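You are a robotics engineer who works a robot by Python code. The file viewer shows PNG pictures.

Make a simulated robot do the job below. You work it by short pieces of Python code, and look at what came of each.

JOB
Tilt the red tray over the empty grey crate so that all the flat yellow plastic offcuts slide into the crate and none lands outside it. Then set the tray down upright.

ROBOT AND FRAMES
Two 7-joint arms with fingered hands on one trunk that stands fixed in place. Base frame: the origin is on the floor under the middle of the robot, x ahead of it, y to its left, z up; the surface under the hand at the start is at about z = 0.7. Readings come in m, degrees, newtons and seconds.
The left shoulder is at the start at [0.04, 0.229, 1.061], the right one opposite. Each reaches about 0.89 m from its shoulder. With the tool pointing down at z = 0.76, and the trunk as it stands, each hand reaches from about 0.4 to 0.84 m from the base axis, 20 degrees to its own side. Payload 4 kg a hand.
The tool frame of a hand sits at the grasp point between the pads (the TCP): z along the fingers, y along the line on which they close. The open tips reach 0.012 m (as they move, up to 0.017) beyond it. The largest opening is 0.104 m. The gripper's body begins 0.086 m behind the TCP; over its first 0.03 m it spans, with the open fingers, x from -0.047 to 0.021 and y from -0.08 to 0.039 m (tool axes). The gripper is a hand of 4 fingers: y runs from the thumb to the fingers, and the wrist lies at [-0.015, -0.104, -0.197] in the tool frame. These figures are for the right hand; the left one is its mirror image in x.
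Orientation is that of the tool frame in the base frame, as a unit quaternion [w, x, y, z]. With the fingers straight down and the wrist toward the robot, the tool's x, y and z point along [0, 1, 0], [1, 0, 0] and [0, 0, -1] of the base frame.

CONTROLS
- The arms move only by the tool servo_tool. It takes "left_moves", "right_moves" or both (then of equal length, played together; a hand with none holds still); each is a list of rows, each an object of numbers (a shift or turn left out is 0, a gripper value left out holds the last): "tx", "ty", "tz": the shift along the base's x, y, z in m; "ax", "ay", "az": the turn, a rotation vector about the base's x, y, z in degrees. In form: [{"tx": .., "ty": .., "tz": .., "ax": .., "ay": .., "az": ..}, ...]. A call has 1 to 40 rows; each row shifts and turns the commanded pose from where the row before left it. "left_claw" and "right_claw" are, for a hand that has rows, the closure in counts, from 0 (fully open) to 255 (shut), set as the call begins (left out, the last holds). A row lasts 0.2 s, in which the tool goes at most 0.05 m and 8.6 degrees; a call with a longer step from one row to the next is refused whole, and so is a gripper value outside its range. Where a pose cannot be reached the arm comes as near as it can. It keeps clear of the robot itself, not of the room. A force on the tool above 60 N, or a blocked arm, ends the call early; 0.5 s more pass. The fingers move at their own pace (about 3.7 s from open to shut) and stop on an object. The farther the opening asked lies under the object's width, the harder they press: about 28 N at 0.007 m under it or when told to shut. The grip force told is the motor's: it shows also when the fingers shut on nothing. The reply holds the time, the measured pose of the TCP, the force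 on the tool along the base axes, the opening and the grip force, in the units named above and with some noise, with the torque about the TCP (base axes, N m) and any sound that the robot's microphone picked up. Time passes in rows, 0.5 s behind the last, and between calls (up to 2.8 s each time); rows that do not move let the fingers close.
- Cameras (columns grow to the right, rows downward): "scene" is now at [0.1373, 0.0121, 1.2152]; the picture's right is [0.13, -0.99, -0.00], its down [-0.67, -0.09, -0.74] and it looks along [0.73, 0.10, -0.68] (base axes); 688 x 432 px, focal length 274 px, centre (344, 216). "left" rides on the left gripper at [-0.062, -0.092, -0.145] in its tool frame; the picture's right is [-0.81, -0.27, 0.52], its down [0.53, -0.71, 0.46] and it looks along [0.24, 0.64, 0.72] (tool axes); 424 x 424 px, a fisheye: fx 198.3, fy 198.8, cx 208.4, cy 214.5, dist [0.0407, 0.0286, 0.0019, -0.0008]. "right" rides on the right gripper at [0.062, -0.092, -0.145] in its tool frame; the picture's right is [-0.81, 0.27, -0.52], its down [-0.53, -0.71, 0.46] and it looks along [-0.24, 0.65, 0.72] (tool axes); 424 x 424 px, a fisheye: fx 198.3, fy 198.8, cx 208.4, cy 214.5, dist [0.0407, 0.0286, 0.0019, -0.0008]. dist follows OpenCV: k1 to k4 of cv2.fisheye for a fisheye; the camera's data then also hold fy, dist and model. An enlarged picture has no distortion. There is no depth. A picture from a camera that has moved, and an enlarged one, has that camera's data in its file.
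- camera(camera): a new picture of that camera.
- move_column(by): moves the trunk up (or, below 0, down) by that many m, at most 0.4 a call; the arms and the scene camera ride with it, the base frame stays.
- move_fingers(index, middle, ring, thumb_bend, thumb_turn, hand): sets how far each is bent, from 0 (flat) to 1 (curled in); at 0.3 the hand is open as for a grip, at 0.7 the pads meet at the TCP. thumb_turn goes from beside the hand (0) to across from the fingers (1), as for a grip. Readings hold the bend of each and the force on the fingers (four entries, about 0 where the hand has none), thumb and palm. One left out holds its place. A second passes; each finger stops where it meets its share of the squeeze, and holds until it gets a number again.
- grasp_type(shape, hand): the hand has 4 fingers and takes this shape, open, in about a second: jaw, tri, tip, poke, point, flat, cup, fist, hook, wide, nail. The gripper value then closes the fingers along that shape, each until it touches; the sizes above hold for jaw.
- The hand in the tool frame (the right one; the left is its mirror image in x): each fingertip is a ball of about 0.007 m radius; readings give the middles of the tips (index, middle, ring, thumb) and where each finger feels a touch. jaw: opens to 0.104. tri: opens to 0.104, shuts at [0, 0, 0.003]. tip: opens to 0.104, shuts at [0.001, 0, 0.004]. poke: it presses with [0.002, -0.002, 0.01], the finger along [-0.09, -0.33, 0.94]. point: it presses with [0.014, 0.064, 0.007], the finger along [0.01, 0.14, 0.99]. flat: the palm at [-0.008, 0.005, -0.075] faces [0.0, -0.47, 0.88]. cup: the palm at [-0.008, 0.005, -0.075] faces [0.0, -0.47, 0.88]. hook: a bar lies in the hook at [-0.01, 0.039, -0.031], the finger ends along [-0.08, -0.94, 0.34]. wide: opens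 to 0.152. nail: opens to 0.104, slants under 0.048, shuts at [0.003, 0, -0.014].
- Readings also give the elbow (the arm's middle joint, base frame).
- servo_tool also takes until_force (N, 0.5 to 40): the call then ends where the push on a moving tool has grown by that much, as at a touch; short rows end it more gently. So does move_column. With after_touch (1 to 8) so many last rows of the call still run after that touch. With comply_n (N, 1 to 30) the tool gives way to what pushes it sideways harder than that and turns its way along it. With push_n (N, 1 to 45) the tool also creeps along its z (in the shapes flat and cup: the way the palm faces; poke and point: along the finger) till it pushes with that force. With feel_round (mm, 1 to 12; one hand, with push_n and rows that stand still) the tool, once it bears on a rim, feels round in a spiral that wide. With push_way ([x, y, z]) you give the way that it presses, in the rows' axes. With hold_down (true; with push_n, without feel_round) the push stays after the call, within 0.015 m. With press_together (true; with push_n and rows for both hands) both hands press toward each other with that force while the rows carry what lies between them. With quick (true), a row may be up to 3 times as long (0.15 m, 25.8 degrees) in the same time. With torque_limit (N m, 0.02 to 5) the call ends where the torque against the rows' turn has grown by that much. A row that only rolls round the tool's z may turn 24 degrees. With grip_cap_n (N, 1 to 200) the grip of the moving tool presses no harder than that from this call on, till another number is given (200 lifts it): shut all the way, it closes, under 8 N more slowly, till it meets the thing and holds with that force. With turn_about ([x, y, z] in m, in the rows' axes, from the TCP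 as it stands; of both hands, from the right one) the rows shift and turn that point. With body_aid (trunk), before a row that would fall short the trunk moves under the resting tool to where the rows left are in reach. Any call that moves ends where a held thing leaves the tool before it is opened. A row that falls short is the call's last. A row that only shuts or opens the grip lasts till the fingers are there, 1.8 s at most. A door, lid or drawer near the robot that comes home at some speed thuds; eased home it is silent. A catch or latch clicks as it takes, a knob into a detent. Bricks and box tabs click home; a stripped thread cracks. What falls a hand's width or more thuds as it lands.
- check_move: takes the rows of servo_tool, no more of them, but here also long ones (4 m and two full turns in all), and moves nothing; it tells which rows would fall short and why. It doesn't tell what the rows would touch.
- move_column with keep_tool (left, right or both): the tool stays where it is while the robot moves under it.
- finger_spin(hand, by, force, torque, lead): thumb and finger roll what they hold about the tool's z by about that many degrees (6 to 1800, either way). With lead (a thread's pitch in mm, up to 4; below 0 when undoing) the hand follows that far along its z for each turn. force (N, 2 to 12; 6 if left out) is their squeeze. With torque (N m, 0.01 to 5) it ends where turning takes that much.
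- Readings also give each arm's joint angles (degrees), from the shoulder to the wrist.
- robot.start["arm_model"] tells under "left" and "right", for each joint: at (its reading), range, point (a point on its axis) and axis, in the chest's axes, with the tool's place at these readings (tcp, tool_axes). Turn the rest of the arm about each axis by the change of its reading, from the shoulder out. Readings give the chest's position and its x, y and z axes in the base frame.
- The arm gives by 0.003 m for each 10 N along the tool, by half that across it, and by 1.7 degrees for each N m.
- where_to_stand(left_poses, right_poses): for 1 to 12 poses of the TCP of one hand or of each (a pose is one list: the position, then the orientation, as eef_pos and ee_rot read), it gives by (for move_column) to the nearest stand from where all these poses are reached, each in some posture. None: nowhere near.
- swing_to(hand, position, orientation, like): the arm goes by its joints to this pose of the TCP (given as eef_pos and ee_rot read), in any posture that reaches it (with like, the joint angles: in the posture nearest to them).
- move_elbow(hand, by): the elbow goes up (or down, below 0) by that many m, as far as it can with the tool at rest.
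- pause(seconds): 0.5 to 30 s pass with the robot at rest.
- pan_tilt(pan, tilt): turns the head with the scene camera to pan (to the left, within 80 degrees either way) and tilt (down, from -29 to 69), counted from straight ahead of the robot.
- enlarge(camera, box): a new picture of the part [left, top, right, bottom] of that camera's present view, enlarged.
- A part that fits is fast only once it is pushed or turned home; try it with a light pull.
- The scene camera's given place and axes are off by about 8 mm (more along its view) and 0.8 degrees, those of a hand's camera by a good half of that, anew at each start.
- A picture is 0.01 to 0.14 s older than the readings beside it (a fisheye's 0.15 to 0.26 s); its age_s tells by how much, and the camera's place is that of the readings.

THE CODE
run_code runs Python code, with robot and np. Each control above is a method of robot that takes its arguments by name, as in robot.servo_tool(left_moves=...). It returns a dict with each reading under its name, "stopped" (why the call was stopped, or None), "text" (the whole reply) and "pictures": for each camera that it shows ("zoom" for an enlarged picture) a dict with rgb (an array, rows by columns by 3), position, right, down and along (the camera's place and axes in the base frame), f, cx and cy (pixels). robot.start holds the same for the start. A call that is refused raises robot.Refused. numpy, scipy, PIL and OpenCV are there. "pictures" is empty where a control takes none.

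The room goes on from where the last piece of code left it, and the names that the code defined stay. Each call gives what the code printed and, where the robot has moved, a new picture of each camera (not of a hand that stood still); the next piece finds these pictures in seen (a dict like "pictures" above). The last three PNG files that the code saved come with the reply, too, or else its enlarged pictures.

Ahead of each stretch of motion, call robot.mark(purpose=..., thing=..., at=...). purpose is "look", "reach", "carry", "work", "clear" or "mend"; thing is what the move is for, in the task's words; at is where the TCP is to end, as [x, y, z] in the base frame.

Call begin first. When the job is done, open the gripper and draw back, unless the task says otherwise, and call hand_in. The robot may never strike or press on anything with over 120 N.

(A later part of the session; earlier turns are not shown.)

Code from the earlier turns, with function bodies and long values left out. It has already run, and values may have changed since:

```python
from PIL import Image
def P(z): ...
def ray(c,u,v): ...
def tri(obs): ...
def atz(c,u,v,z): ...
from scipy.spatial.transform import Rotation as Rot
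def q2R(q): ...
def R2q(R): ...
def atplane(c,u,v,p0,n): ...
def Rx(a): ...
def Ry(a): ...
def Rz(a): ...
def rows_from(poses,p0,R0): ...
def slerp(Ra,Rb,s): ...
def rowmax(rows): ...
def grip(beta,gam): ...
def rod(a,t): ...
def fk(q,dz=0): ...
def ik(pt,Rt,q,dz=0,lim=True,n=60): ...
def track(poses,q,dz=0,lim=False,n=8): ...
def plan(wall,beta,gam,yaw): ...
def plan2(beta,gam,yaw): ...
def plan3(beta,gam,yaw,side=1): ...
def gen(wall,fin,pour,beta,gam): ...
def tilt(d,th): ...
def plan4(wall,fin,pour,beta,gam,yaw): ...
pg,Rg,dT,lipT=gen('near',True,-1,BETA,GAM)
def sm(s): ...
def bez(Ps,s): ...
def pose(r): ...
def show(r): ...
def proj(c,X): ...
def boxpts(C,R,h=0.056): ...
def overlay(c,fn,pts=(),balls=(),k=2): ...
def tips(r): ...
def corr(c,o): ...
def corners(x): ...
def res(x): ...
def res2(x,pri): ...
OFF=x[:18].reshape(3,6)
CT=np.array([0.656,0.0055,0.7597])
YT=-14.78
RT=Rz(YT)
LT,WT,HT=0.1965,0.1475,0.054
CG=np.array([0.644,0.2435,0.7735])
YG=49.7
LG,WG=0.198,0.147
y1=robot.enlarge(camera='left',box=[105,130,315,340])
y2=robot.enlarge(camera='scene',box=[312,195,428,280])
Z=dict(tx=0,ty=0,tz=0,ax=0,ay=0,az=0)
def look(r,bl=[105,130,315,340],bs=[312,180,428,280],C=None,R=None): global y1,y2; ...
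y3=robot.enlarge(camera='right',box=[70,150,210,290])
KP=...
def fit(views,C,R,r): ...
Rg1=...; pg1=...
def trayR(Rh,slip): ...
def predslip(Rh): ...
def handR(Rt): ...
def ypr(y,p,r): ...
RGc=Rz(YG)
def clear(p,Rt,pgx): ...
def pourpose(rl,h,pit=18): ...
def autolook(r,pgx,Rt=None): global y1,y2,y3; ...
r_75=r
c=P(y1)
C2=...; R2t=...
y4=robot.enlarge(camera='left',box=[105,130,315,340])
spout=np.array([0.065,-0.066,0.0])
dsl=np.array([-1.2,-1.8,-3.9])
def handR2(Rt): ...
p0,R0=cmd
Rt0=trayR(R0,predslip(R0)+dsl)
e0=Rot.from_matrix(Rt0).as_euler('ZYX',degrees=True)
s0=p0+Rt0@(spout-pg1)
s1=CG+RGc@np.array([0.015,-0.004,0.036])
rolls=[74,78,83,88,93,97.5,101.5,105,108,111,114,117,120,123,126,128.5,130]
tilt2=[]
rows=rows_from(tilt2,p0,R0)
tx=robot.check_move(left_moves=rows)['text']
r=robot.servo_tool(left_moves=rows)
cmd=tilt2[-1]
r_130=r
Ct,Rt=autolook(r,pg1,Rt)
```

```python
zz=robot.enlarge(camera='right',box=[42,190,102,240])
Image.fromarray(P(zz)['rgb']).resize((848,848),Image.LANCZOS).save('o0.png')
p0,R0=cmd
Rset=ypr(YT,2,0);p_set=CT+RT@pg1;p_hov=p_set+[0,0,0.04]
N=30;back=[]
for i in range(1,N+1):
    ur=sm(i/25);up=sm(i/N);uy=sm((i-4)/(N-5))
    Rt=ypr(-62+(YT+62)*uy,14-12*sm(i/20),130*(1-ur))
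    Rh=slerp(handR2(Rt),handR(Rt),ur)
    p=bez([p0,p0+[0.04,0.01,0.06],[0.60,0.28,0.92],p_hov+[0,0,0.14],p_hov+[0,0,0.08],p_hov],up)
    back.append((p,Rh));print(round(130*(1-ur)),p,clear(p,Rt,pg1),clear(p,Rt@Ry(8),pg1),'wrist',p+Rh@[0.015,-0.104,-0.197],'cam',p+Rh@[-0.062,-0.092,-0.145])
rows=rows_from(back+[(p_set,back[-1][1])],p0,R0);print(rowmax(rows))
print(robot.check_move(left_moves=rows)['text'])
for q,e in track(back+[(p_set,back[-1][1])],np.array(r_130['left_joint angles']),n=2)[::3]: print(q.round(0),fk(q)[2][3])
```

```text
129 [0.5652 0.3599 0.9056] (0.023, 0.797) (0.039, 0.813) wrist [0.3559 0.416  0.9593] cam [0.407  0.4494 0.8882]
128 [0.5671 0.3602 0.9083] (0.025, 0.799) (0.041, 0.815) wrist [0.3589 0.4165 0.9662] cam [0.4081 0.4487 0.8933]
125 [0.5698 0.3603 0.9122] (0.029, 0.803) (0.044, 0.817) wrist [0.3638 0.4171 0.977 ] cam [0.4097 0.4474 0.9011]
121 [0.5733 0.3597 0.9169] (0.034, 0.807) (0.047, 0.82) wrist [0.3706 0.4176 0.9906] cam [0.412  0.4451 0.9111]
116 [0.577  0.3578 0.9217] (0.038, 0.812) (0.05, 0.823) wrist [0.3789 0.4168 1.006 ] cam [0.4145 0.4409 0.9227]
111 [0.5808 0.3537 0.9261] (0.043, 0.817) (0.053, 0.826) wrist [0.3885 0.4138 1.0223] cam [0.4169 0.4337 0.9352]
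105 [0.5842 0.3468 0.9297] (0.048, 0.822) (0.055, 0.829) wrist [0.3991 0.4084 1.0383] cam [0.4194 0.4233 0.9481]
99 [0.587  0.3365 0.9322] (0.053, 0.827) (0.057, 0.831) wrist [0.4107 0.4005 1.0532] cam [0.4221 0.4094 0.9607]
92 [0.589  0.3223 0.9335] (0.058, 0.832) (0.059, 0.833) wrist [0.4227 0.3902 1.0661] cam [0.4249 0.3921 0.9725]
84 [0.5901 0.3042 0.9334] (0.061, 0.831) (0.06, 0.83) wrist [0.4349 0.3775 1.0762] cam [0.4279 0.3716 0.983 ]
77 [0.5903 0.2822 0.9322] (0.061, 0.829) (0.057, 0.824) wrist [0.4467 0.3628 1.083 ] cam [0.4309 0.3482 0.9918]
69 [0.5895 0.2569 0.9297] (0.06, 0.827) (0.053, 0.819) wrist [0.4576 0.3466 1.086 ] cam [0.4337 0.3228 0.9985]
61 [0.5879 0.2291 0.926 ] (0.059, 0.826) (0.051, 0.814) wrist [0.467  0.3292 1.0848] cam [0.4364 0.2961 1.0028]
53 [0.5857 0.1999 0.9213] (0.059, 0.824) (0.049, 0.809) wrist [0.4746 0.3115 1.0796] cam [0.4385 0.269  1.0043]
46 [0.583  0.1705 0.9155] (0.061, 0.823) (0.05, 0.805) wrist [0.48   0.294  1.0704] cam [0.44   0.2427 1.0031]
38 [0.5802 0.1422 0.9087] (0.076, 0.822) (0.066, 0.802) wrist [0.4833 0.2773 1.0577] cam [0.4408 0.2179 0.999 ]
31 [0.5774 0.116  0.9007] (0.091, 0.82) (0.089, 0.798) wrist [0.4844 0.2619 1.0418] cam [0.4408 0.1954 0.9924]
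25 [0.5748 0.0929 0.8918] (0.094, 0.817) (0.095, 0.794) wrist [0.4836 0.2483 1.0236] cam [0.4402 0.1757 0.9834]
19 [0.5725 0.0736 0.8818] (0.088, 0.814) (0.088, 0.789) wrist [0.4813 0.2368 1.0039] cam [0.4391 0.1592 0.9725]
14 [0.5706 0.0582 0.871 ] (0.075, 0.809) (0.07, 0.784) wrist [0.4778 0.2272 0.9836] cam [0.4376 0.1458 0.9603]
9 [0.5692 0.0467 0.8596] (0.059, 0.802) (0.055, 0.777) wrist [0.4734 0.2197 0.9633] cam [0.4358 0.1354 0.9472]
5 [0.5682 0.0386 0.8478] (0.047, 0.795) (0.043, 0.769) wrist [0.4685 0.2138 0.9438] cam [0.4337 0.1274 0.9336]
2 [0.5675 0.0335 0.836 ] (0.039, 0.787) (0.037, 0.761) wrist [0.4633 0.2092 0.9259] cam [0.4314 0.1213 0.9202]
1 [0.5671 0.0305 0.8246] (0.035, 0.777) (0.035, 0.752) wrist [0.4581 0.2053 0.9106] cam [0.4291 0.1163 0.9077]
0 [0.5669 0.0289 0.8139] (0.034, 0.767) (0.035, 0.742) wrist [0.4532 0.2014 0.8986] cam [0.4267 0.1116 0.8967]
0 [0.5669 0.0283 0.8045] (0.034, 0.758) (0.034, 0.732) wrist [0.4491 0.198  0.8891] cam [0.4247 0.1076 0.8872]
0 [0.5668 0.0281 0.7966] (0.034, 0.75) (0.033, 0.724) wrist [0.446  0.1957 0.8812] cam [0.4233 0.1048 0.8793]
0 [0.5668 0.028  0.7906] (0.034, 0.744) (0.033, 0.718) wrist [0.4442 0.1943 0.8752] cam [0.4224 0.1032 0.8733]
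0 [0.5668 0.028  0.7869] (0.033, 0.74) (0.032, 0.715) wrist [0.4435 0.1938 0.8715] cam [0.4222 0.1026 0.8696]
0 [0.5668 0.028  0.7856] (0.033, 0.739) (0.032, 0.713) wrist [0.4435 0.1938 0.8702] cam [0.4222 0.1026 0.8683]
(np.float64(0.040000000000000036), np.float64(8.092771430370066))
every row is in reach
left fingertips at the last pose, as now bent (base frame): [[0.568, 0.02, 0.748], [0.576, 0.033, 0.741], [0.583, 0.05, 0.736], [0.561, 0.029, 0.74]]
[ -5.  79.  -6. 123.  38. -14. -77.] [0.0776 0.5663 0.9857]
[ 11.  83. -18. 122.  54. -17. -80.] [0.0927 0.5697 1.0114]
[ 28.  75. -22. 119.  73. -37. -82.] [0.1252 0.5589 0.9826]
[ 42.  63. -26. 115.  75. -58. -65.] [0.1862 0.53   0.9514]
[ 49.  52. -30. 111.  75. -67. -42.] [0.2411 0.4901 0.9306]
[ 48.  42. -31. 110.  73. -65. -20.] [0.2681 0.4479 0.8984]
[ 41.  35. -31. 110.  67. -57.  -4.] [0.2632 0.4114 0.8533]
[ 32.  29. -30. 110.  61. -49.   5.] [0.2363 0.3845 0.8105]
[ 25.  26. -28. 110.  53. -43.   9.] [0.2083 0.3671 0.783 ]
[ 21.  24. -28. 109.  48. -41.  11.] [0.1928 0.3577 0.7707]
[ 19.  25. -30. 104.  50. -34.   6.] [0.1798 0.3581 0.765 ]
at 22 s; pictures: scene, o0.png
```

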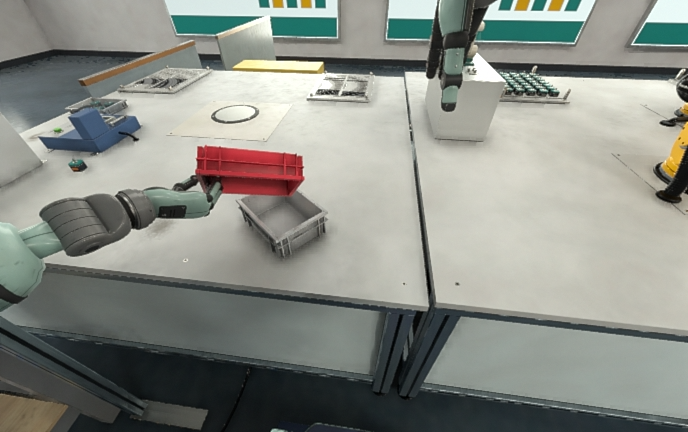

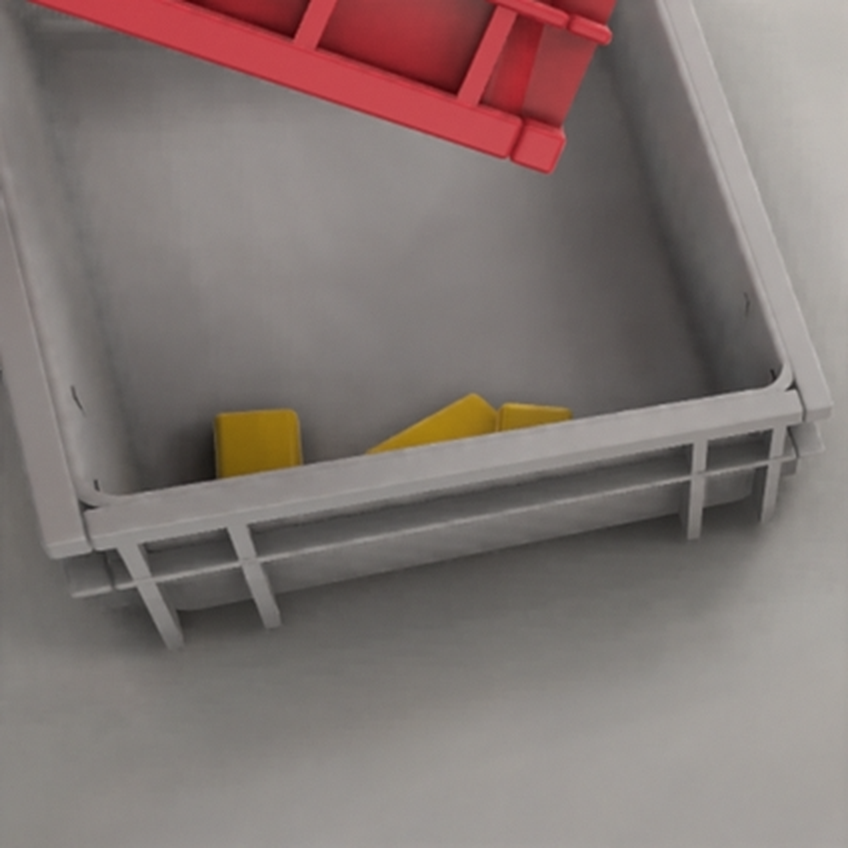

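```python
YS=-9
p_set=CT+Rz(YS)@pg1;p_hov=p_set+[0,0,0.04]
back=[]
for i in range(1,N+1):
    ur=sm(i/25);up=sm(i/N);uy=sm((i-4)/(N-5))
    Rt=ypr(-62+(YS+62)*uy,14-12*sm(i/20),130*(1-ur))
    Rh=slerp(handR2(Rt),handR(Rt),ur)
    back.append((bez([p0,p0+[0.04,0.01,0.06],[0.60,0.28,0.92],p_hov+[0,0,0.14],p_hov+[0,0,0.08],p_hov],up),Rh))
rows=rows_from(back,p0,R0);print(rowmax(rows))
tx=robot.check_move(left_moves=rows_from(back+[(p_set,back[-1][1])],p0,R0))['text'];print(tx);assert 'every row' in tx
robot.mark(purpose='carry',thing='red tray',at=p_set.tolist())
r=robot.servo_tool(left_moves=rows);show(r);cmd=back[-1];r_hov=r;print(cmd[0])
Ct=pose(r)[0]-Rt@pg1
look(r,bs=[312,160,440,270],C=Ct,R=Rt)
y3=robot.enlarge(camera='right',box=[70,160,210,300]);overlay(corr(P(y3),OFF[1]),'o2.png',[Ct+Rt@np.array([a*LT/2,b*WT/2,0]) for a,b in ((-1,1),(1,1),(1,-1),(-1,-1))],tips(r))
```

```text
(np.float64(0.03092143462678264), np.float64(8.185269229451045))
every row is in reach
left fingertips at the last pose, as now bent (base frame): [[0.567, 0.011, 0.748], [0.573, 0.025, 0.741], [0.578, 0.043, 0.736], [0.559, 0.019, 0.74]]
stopped None
time: 28.5
left_eef_pos: [0.5635, 0.0189, 0.785]
left_ee_rot: [0.359, 0.789, 0.498, -0.023]
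left_contact_force: [-0.6, 0.0, -0.8]
left_wrist_torque: [0.06, 0.15, 0.02]
left_grip_width: 0.0
left_grip_force: 28.1
left_shape: jaw
left_bend: [0.7, 0.71, 0.72, 0.71, 1.0]
left_finger forces: [18.8, 5.8, 3.1, 0.0, 27.8, 0.0]
left_fingertips: [[-0.0073, 0.007, 0.0042], [0.0118, 0.0038, 0.0029], [0.0258, 0.0033, -0.0028], [-0.0001, -0.0054, 0.0034]]
left_touch: [[-0.0079, 0.0033, 0.0031], [0.0113, 0.0001, 0.0011], [0.0245, -0.0022, -0.0036], [0.0012, -0.0015, 0.0037]]
left_joint angles: [18.2, 20.6, -27.7, 112.0, 33.9, -41.4, 19.5]
left_elbow: [0.1679, 0.3383, 0.7577]
left joints allow a turn about the tool's z of: [20.0, -30.0]
trunk travel left (down, up): [-0.266, 0.241]
chest position: [0.0133, -0.0002, 1.0603]
chest axes: [[0.9999, 0.0, -0.0137], [0.0, 1.0, 0.0], [0.0137, 0.0, 0.9999]]
head pan, tilt: [7.6, 41.7]
[0.565  0.0189 0.7856]
at 29 s; pictures: scene, left, o0.png, o1.png, o2.png
```

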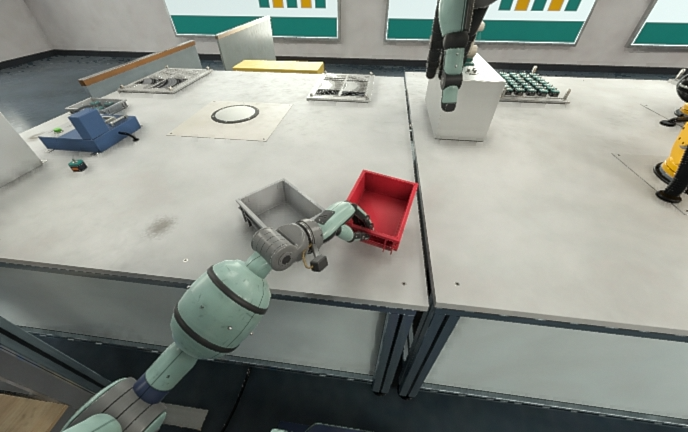

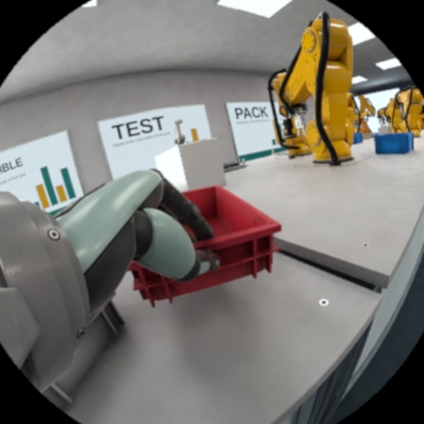

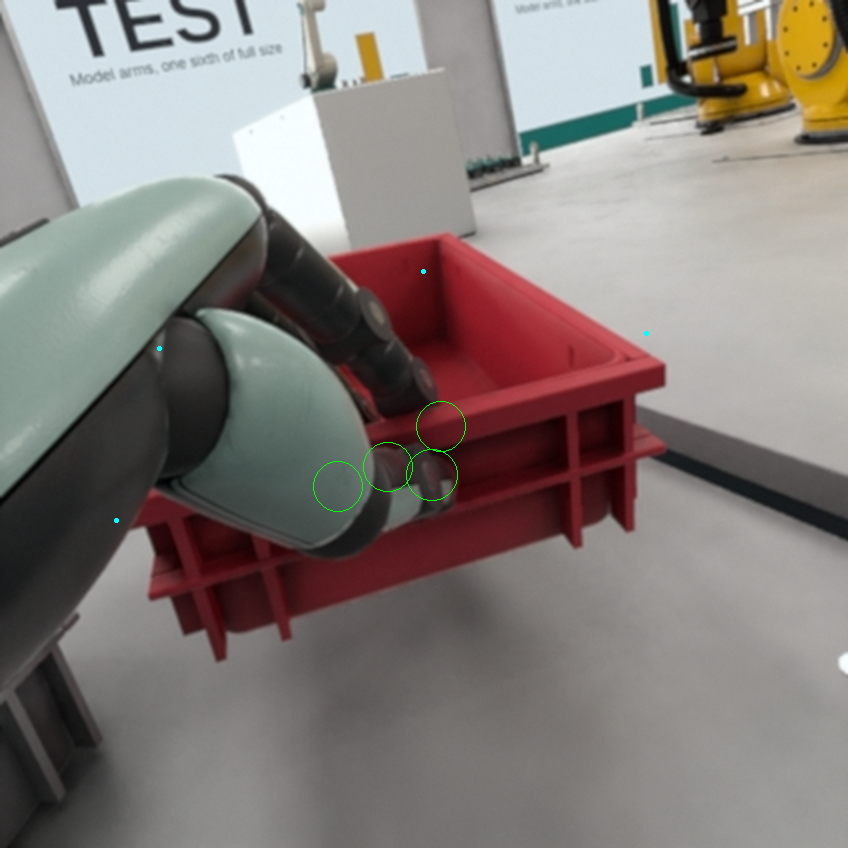

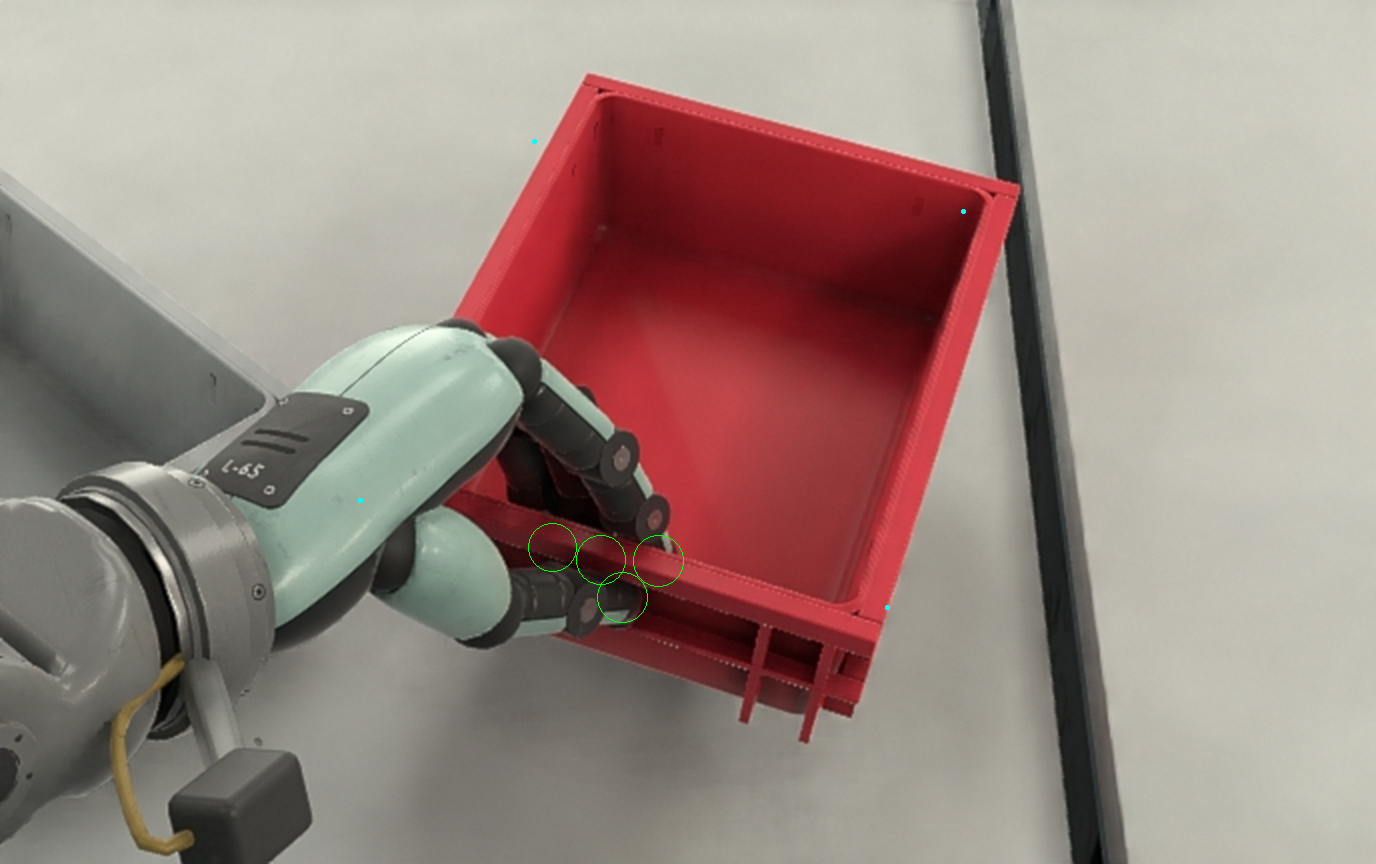

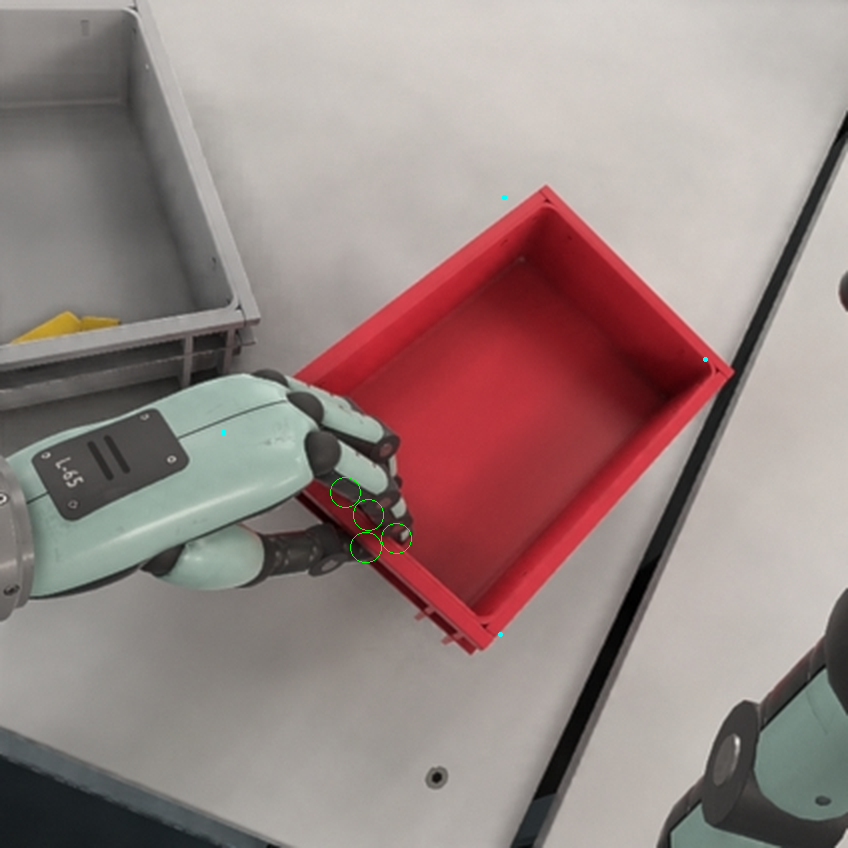

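```python
C3,R3t,pg3,Rg3=fit([(y1,2,dict(NR=(665,364),FR=(448,233),ribNR=(665,447),ribNL=(148,595),fR=(631,531),fR2=(578,548),fL=(221,661),fL2=(286,640))),
(y2,0,dict(NR=(878,632),FR=(1021,185),FL=(587,74),fR=(804,742),fR2=(744,723))),
(y3,1,dict(FL=(546,185),FR=(734,372),NR=(490,644)))],Ct,Rt,r_hov)
```

```text
res 5.105035696879497 C [ 0.6525 -0.002   0.8056] ypr [-13.8994  -5.6259   3.2079]
bottom z [np.float64(0.7467), np.float64(0.7649), np.float64(0.7573), np.float64(0.7391)]
tcp in tray [-0.093  -0.0018 -0.0115] slip rotvec (tool) [  8.939    4.0415 -14.7615]
tips in tray [[-0.0871 -0.0103 -0.008 ]
 [-0.0854  0.0066 -0.0175]
 [-0.0843  0.0214 -0.02  ]
 [-0.0965 -0.0036 -0.0165]]
touch in tray [array([-0.091 , -0.0101, -0.0086]), array([-0.0895,  0.0072, -0.0176]), array([-0.0898,  0.0209, -0.0213]), array([-0.0926, -0.0027, -0.0155])]
at 29 s; pictures: none, as the robot has not moved
```

```python
p0,R0=cmd
R1=ypr(-13.9,0.8,0)@R3t.T@R0
poses=[(p0+np.array([0.001,0.004,0])*sm(i/6)+[0,0,-dz],slerp(R0,R1,sm(i/6))) for i,dz in enumerate([.005,.010,.015,.020,.025,.030,.034,.0365,.0385,.040,.0415,.043,.0445],1)]
robot.mark(purpose='carry',thing='red tray',at=[0.566,0.023,0.746])
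r=robot.servo_tool(left_moves=rows_from(poses,p0,R0),until_force=3);show(r);r_set=r
Rt=Rz(-13.9);Ct=pose(r)[0]-Rt@pg3;Ct[2]=CT[2]
look(r,bs=[312,170,440,280],C=Ct,R=Rt)
```

```text
stopped stopped in row 13 (left hand): the force on the tool changed by as much as was asked; the commanded pose now lies on the row's line, as far along as the tool got
time: 31.6
left_eef_pos: [0.5658, 0.0247, 0.7465]
left_ee_rot: [0.338, 0.781, 0.519, -0.079]
left_contact_force: [0.1, -0.3, -1.8]
left_wrist_torque: [0.0, 0.1, -0.02]
left_grip_width: 0.0
left_grip_force: 28.2
left_shape: jaw
left_bend: [0.7, 0.71, 0.72, 0.71, 1.0]
left_finger forces: [19.8, 6.2, 2.7, 0.1, 28.7, 0.0]
left_fingertips: [[-0.0073, 0.007, 0.0042], [0.0127, 0.0036, 0.0016], [0.0257, 0.0018, -0.0035], [-0.0001, -0.0054, 0.0034]]
left_touch: [[-0.007, 0.0045, 0.0033], [0.0121, -0.001, 0.0007], [0.0249, -0.0021, -0.0053], [0.0008, -0.0015, 0.0038]]
left_joint angles: [18.1, 21.2, -28.4, 106.8, 38.9, -40.9, 19.8]
left_elbow: [0.1691, 0.3392, 0.7593]
left joints allow a turn about the tool's z of: [20.0, -30.0]
trunk travel left (down, up): [-0.265, 0.242]
chest position: [0.0132, -0.0002, 1.0603]
chest axes: [[0.9999, 0.0, -0.0136], [0.0, 1.0, 0.0], [0.0136, 0.0, 0.9999]]
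head pan, tilt: [7.6, 41.7]
stopped in row 13 (left hand): the force on the tool changed by as much as was asked; the commanded pose now lies on the row's line, as far along as the tool got
at 32 s; pictures: scene, left, o0.png, o1.png
```

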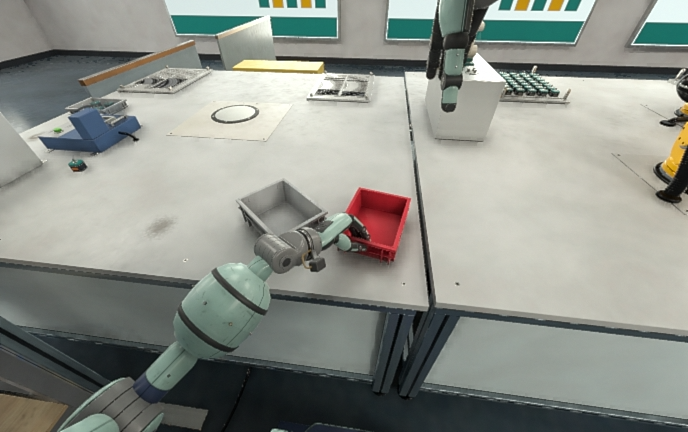

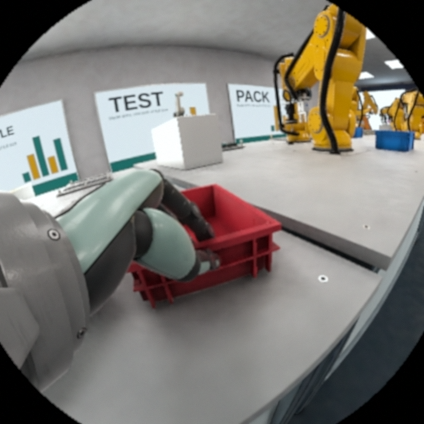

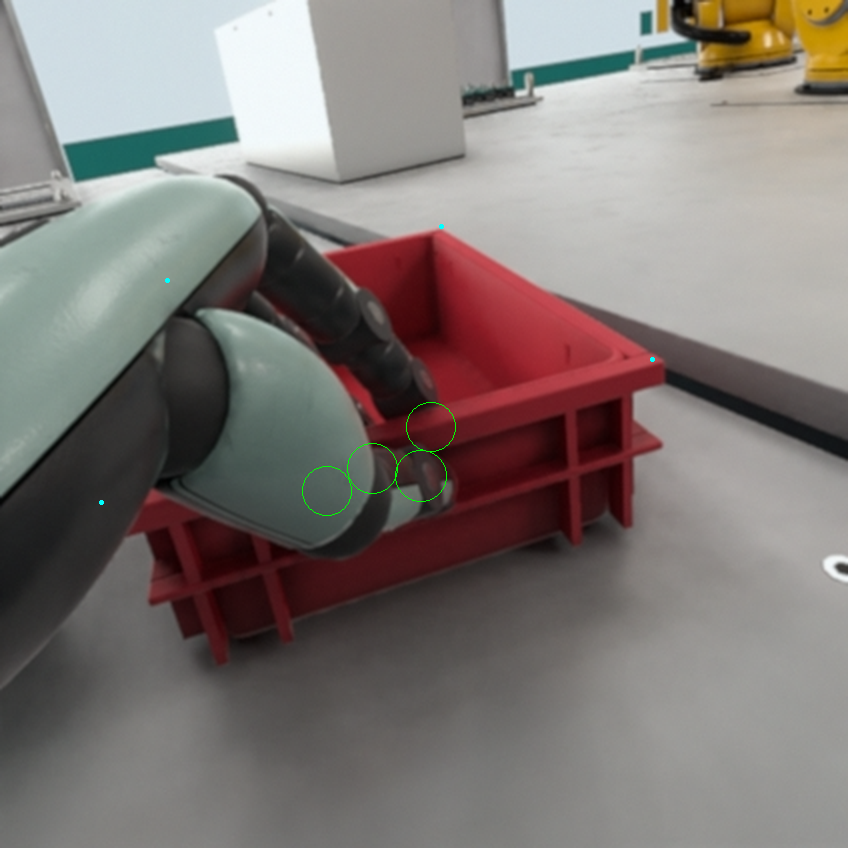

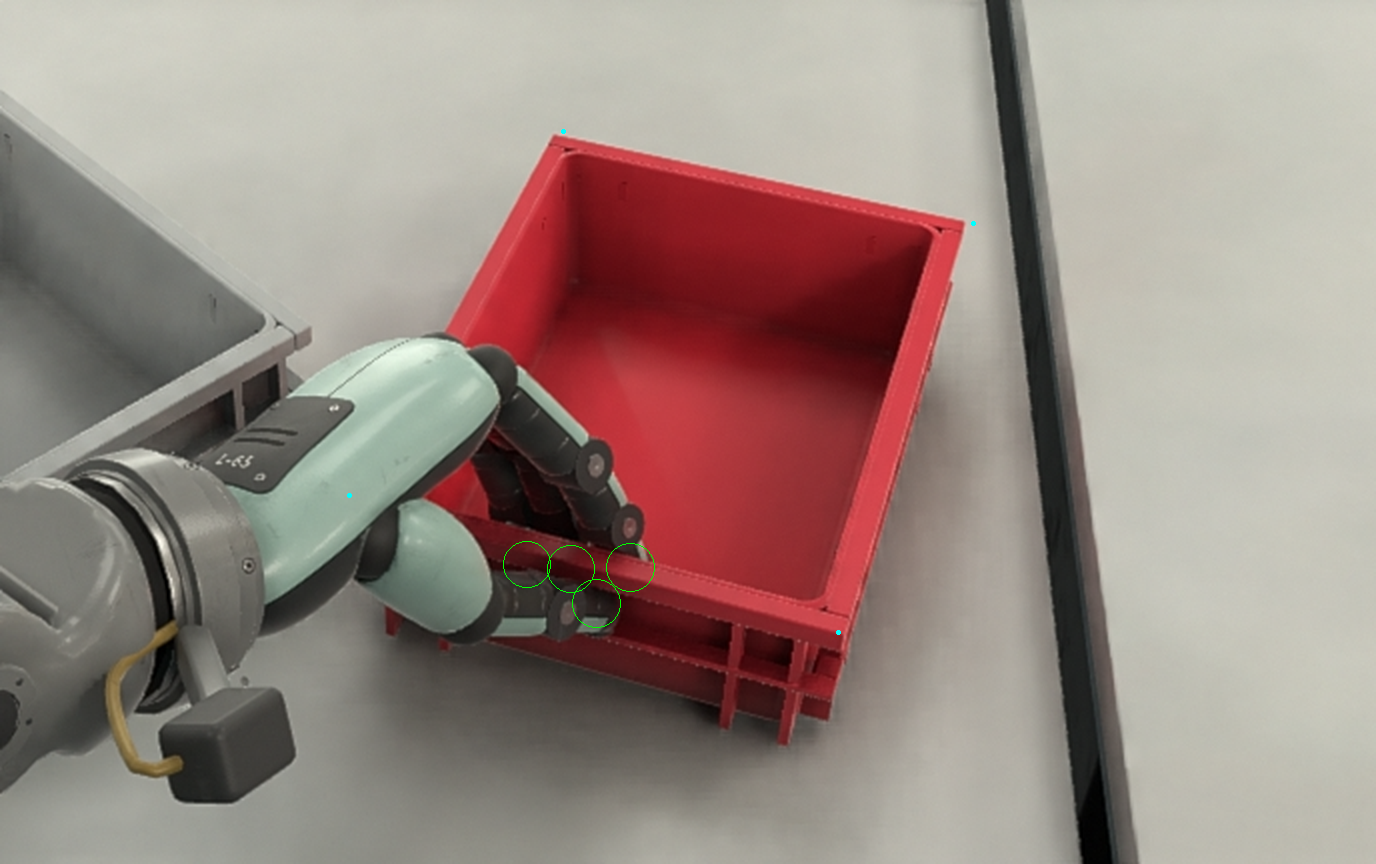

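```python
p0,R0=pose(r_set)
p_end=p0+[-0.04,0.03,0.16]
robot.mark(purpose='clear',thing='red tray',at=p_end.tolist())
r=robot.servo_tool(left_moves=[Z],left_claw=150);show(r)
if r['left_grip_width']>0.03 and max(r['left_finger forces'])<0.6:
    N=10
    poses=[(bez([p0,p0+[0,0,0.11],p_end],sm(i/N)),R0) for i in range(1,N+1)]
    rows=rows_from(poses,p0,R0)
    tx=robot.check_move(left_moves=rows)['text'];print(tx);assert 'every row' in tx
    r=robot.servo_tool(left_moves=rows,left_claw=0);show(r)
y2=robot.enlarge(camera='scene',box=[225,150,425,280]);y3=robot.enlarge(camera='right',box=[25,135,190,300])
pts=corners(np.r_[CT,YT,LT,WT])+corners(np.r_[CG,YG,LG,WG])
overlay(corr(P(y2),OFF[0]),'o0.png',pts);overlay(corr(P(y3),OFF[1]),'o1.png',pts)
```

```text
stopped None
time: 33.3
left_eef_pos: [0.5662, 0.0248, 0.7463]
left_ee_rot: [0.339, 0.781, 0.519, -0.078]
left_contact_force: [0.2, -0.4, -0.4]
left_mean force: [0.09, 0.23, -0.33]
left_wrist_torque: [0.0, -0.02, -0.01]
left_grip_width: 0.0426
left_grip_force: 0.0
left_shape: jaw
left_bend: [0.54, 0.53, 0.53, 0.54, 1.0]
left_finger forces: [0.0, 0.1, 0.0, 0.1, 0.0, 0.0]
left_fingertips: [[-0.0059, 0.028, 0.0037], [0.0113, 0.0297, 0.0042], [0.0286, 0.0289, 0.0007], [0.0, -0.0288, 0.0032]]
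left_joint angles: [18.1, 21.2, -28.5, 106.7, 38.9, -40.5, 19.6]
left_elbow: [0.1694, 0.3385, 0.7591]
left joints allow a turn about the tool's z of: [20.0, -30.0]
trunk travel left (down, up): [-0.265, 0.242]
chest position: [0.0132, -0.0001, 1.0603]
chest axes: [[0.9999, 0.0, -0.0135], [0.0, 1.0, 0.0], [0.0135, 0.0, 0.9999]]
head pan, tilt: [7.6, 41.7]
every row is in reach
left fingertips at the last pose, as now bent (base frame): [[0.548, 0.041, 0.918], [0.556, 0.053, 0.911], [0.563, 0.069, 0.906], [0.501, 0.059, 0.891]]
stopped None
time: 35.7
left_eef_pos: [0.5268, 0.0545, 0.9072]
left_ee_rot: [0.339, 0.781, 0.519, -0.078]
left_contact_force: [0.3, -0.4, -0.1]
left_wrist_torque: [0.02, 0.0, 0.0]
left_grip_width: 0.1038
left_grip_force: 0.2
left_shape: jaw
left_bend: [0.3, 0.3, 0.3, 0.33, 0.97]
left_finger forces: [0.0, 0.0, 0.0, 0.0, 0.0, 0.0]
left_fingertips: [[-0.0062, 0.0595, 0.0033], [0.0113, 0.0588, 0.0038], [0.028, 0.0591, 0.0001], [-0.0004, -0.0592, 0.0011]]
left_joint angles: [27.4, 25.9, -20.7, 127.5, 42.1, -65.2, 34.7]
left_elbow: [0.2107, 0.3703, 0.7949]
left joints allow a turn about the tool's z of: [210.0, -60.0]
trunk travel left (down, up): [-0.265, 0.242]
chest position: [0.0132, -0.0002, 1.0603]
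chest axes: [[0.9999, 0.0, -0.0136], [0.0, 1.0, 0.0001], [0.0136, -0.0001, 0.9999]]
head pan, tilt: [7.6, 41.7]
at 36 s; pictures: scene, left, o0.png, o1.png
```

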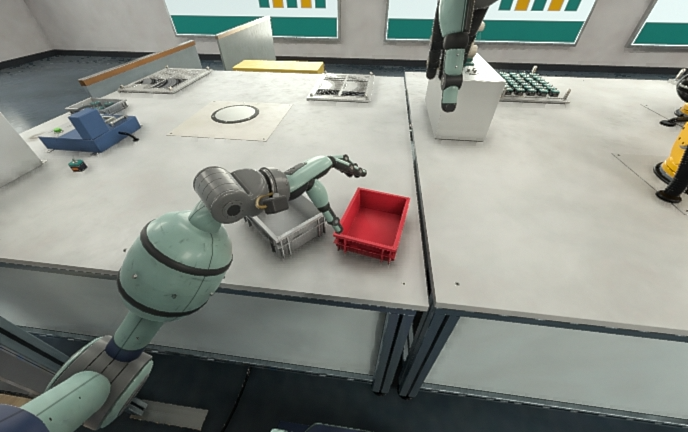

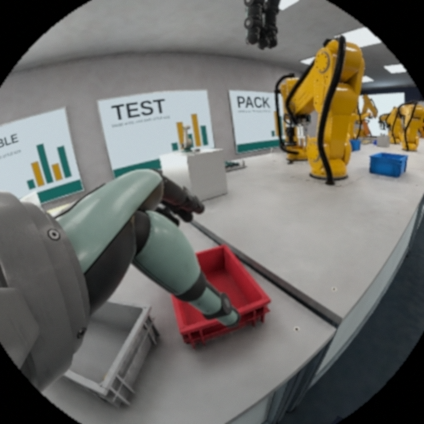

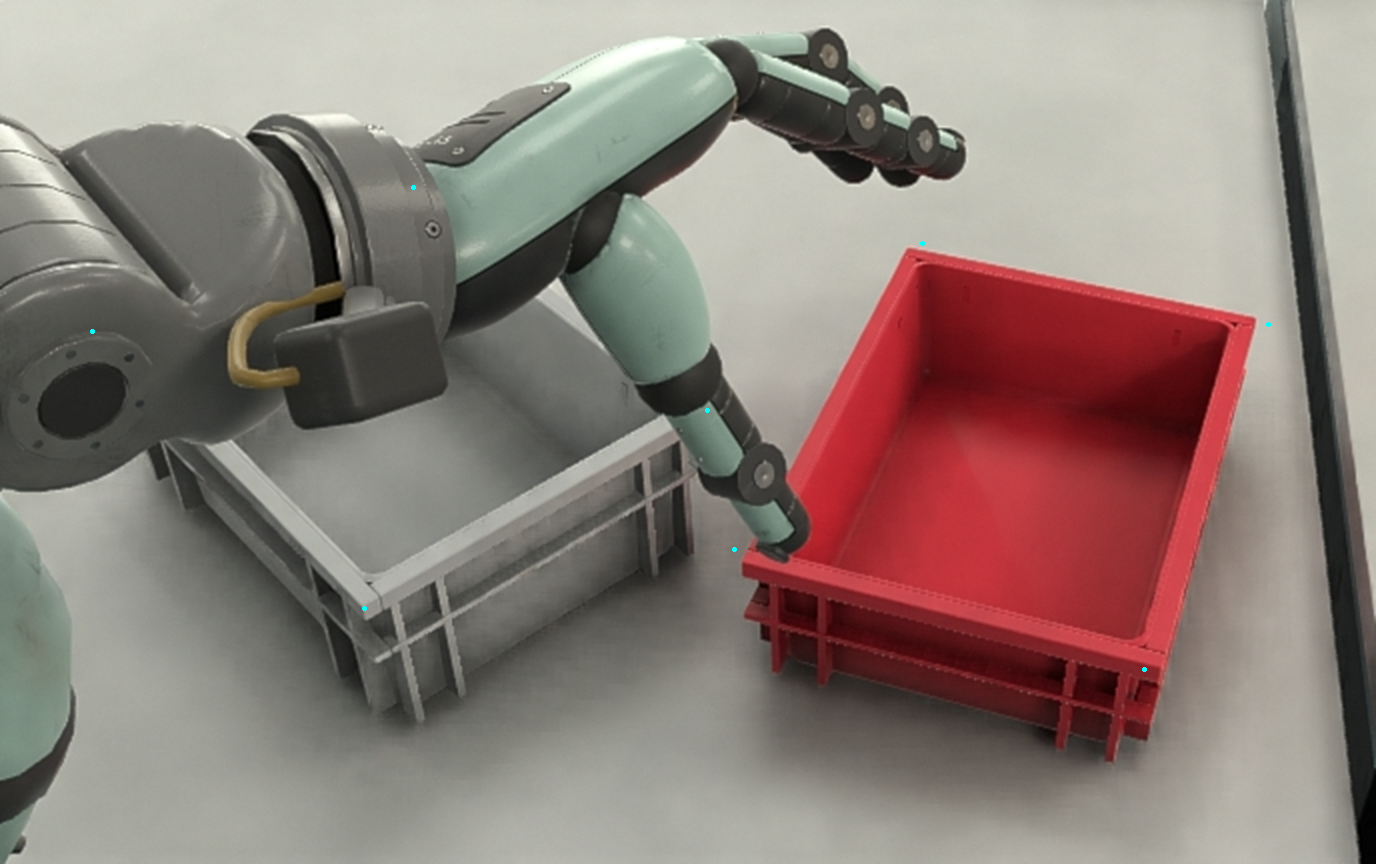

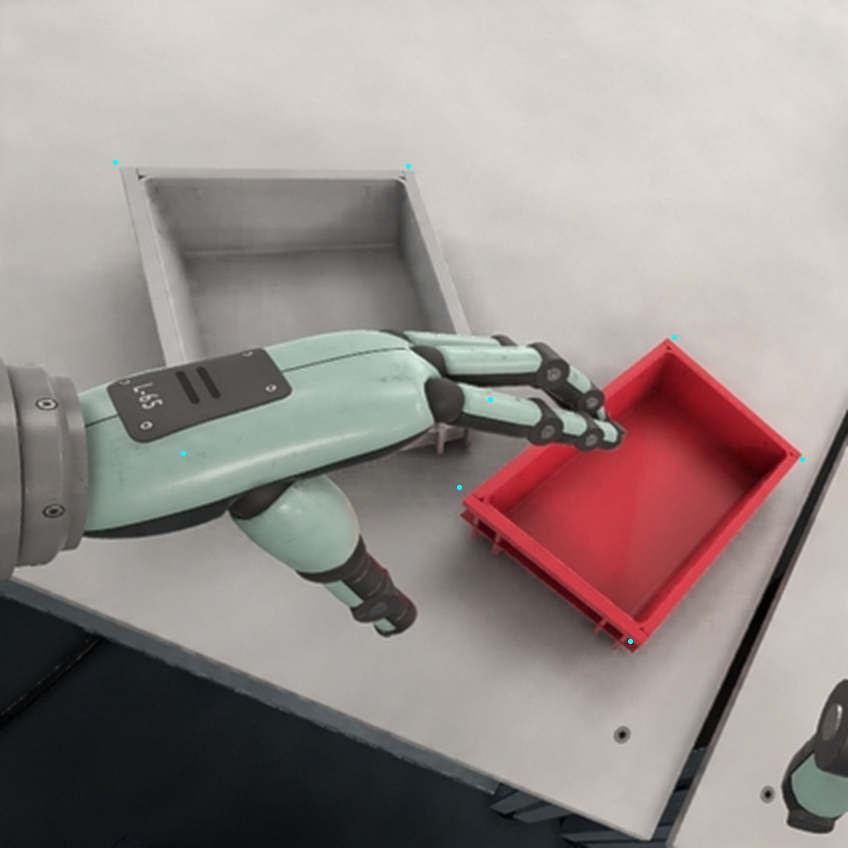

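Request:
hand_in()

```text
Handed in.
```

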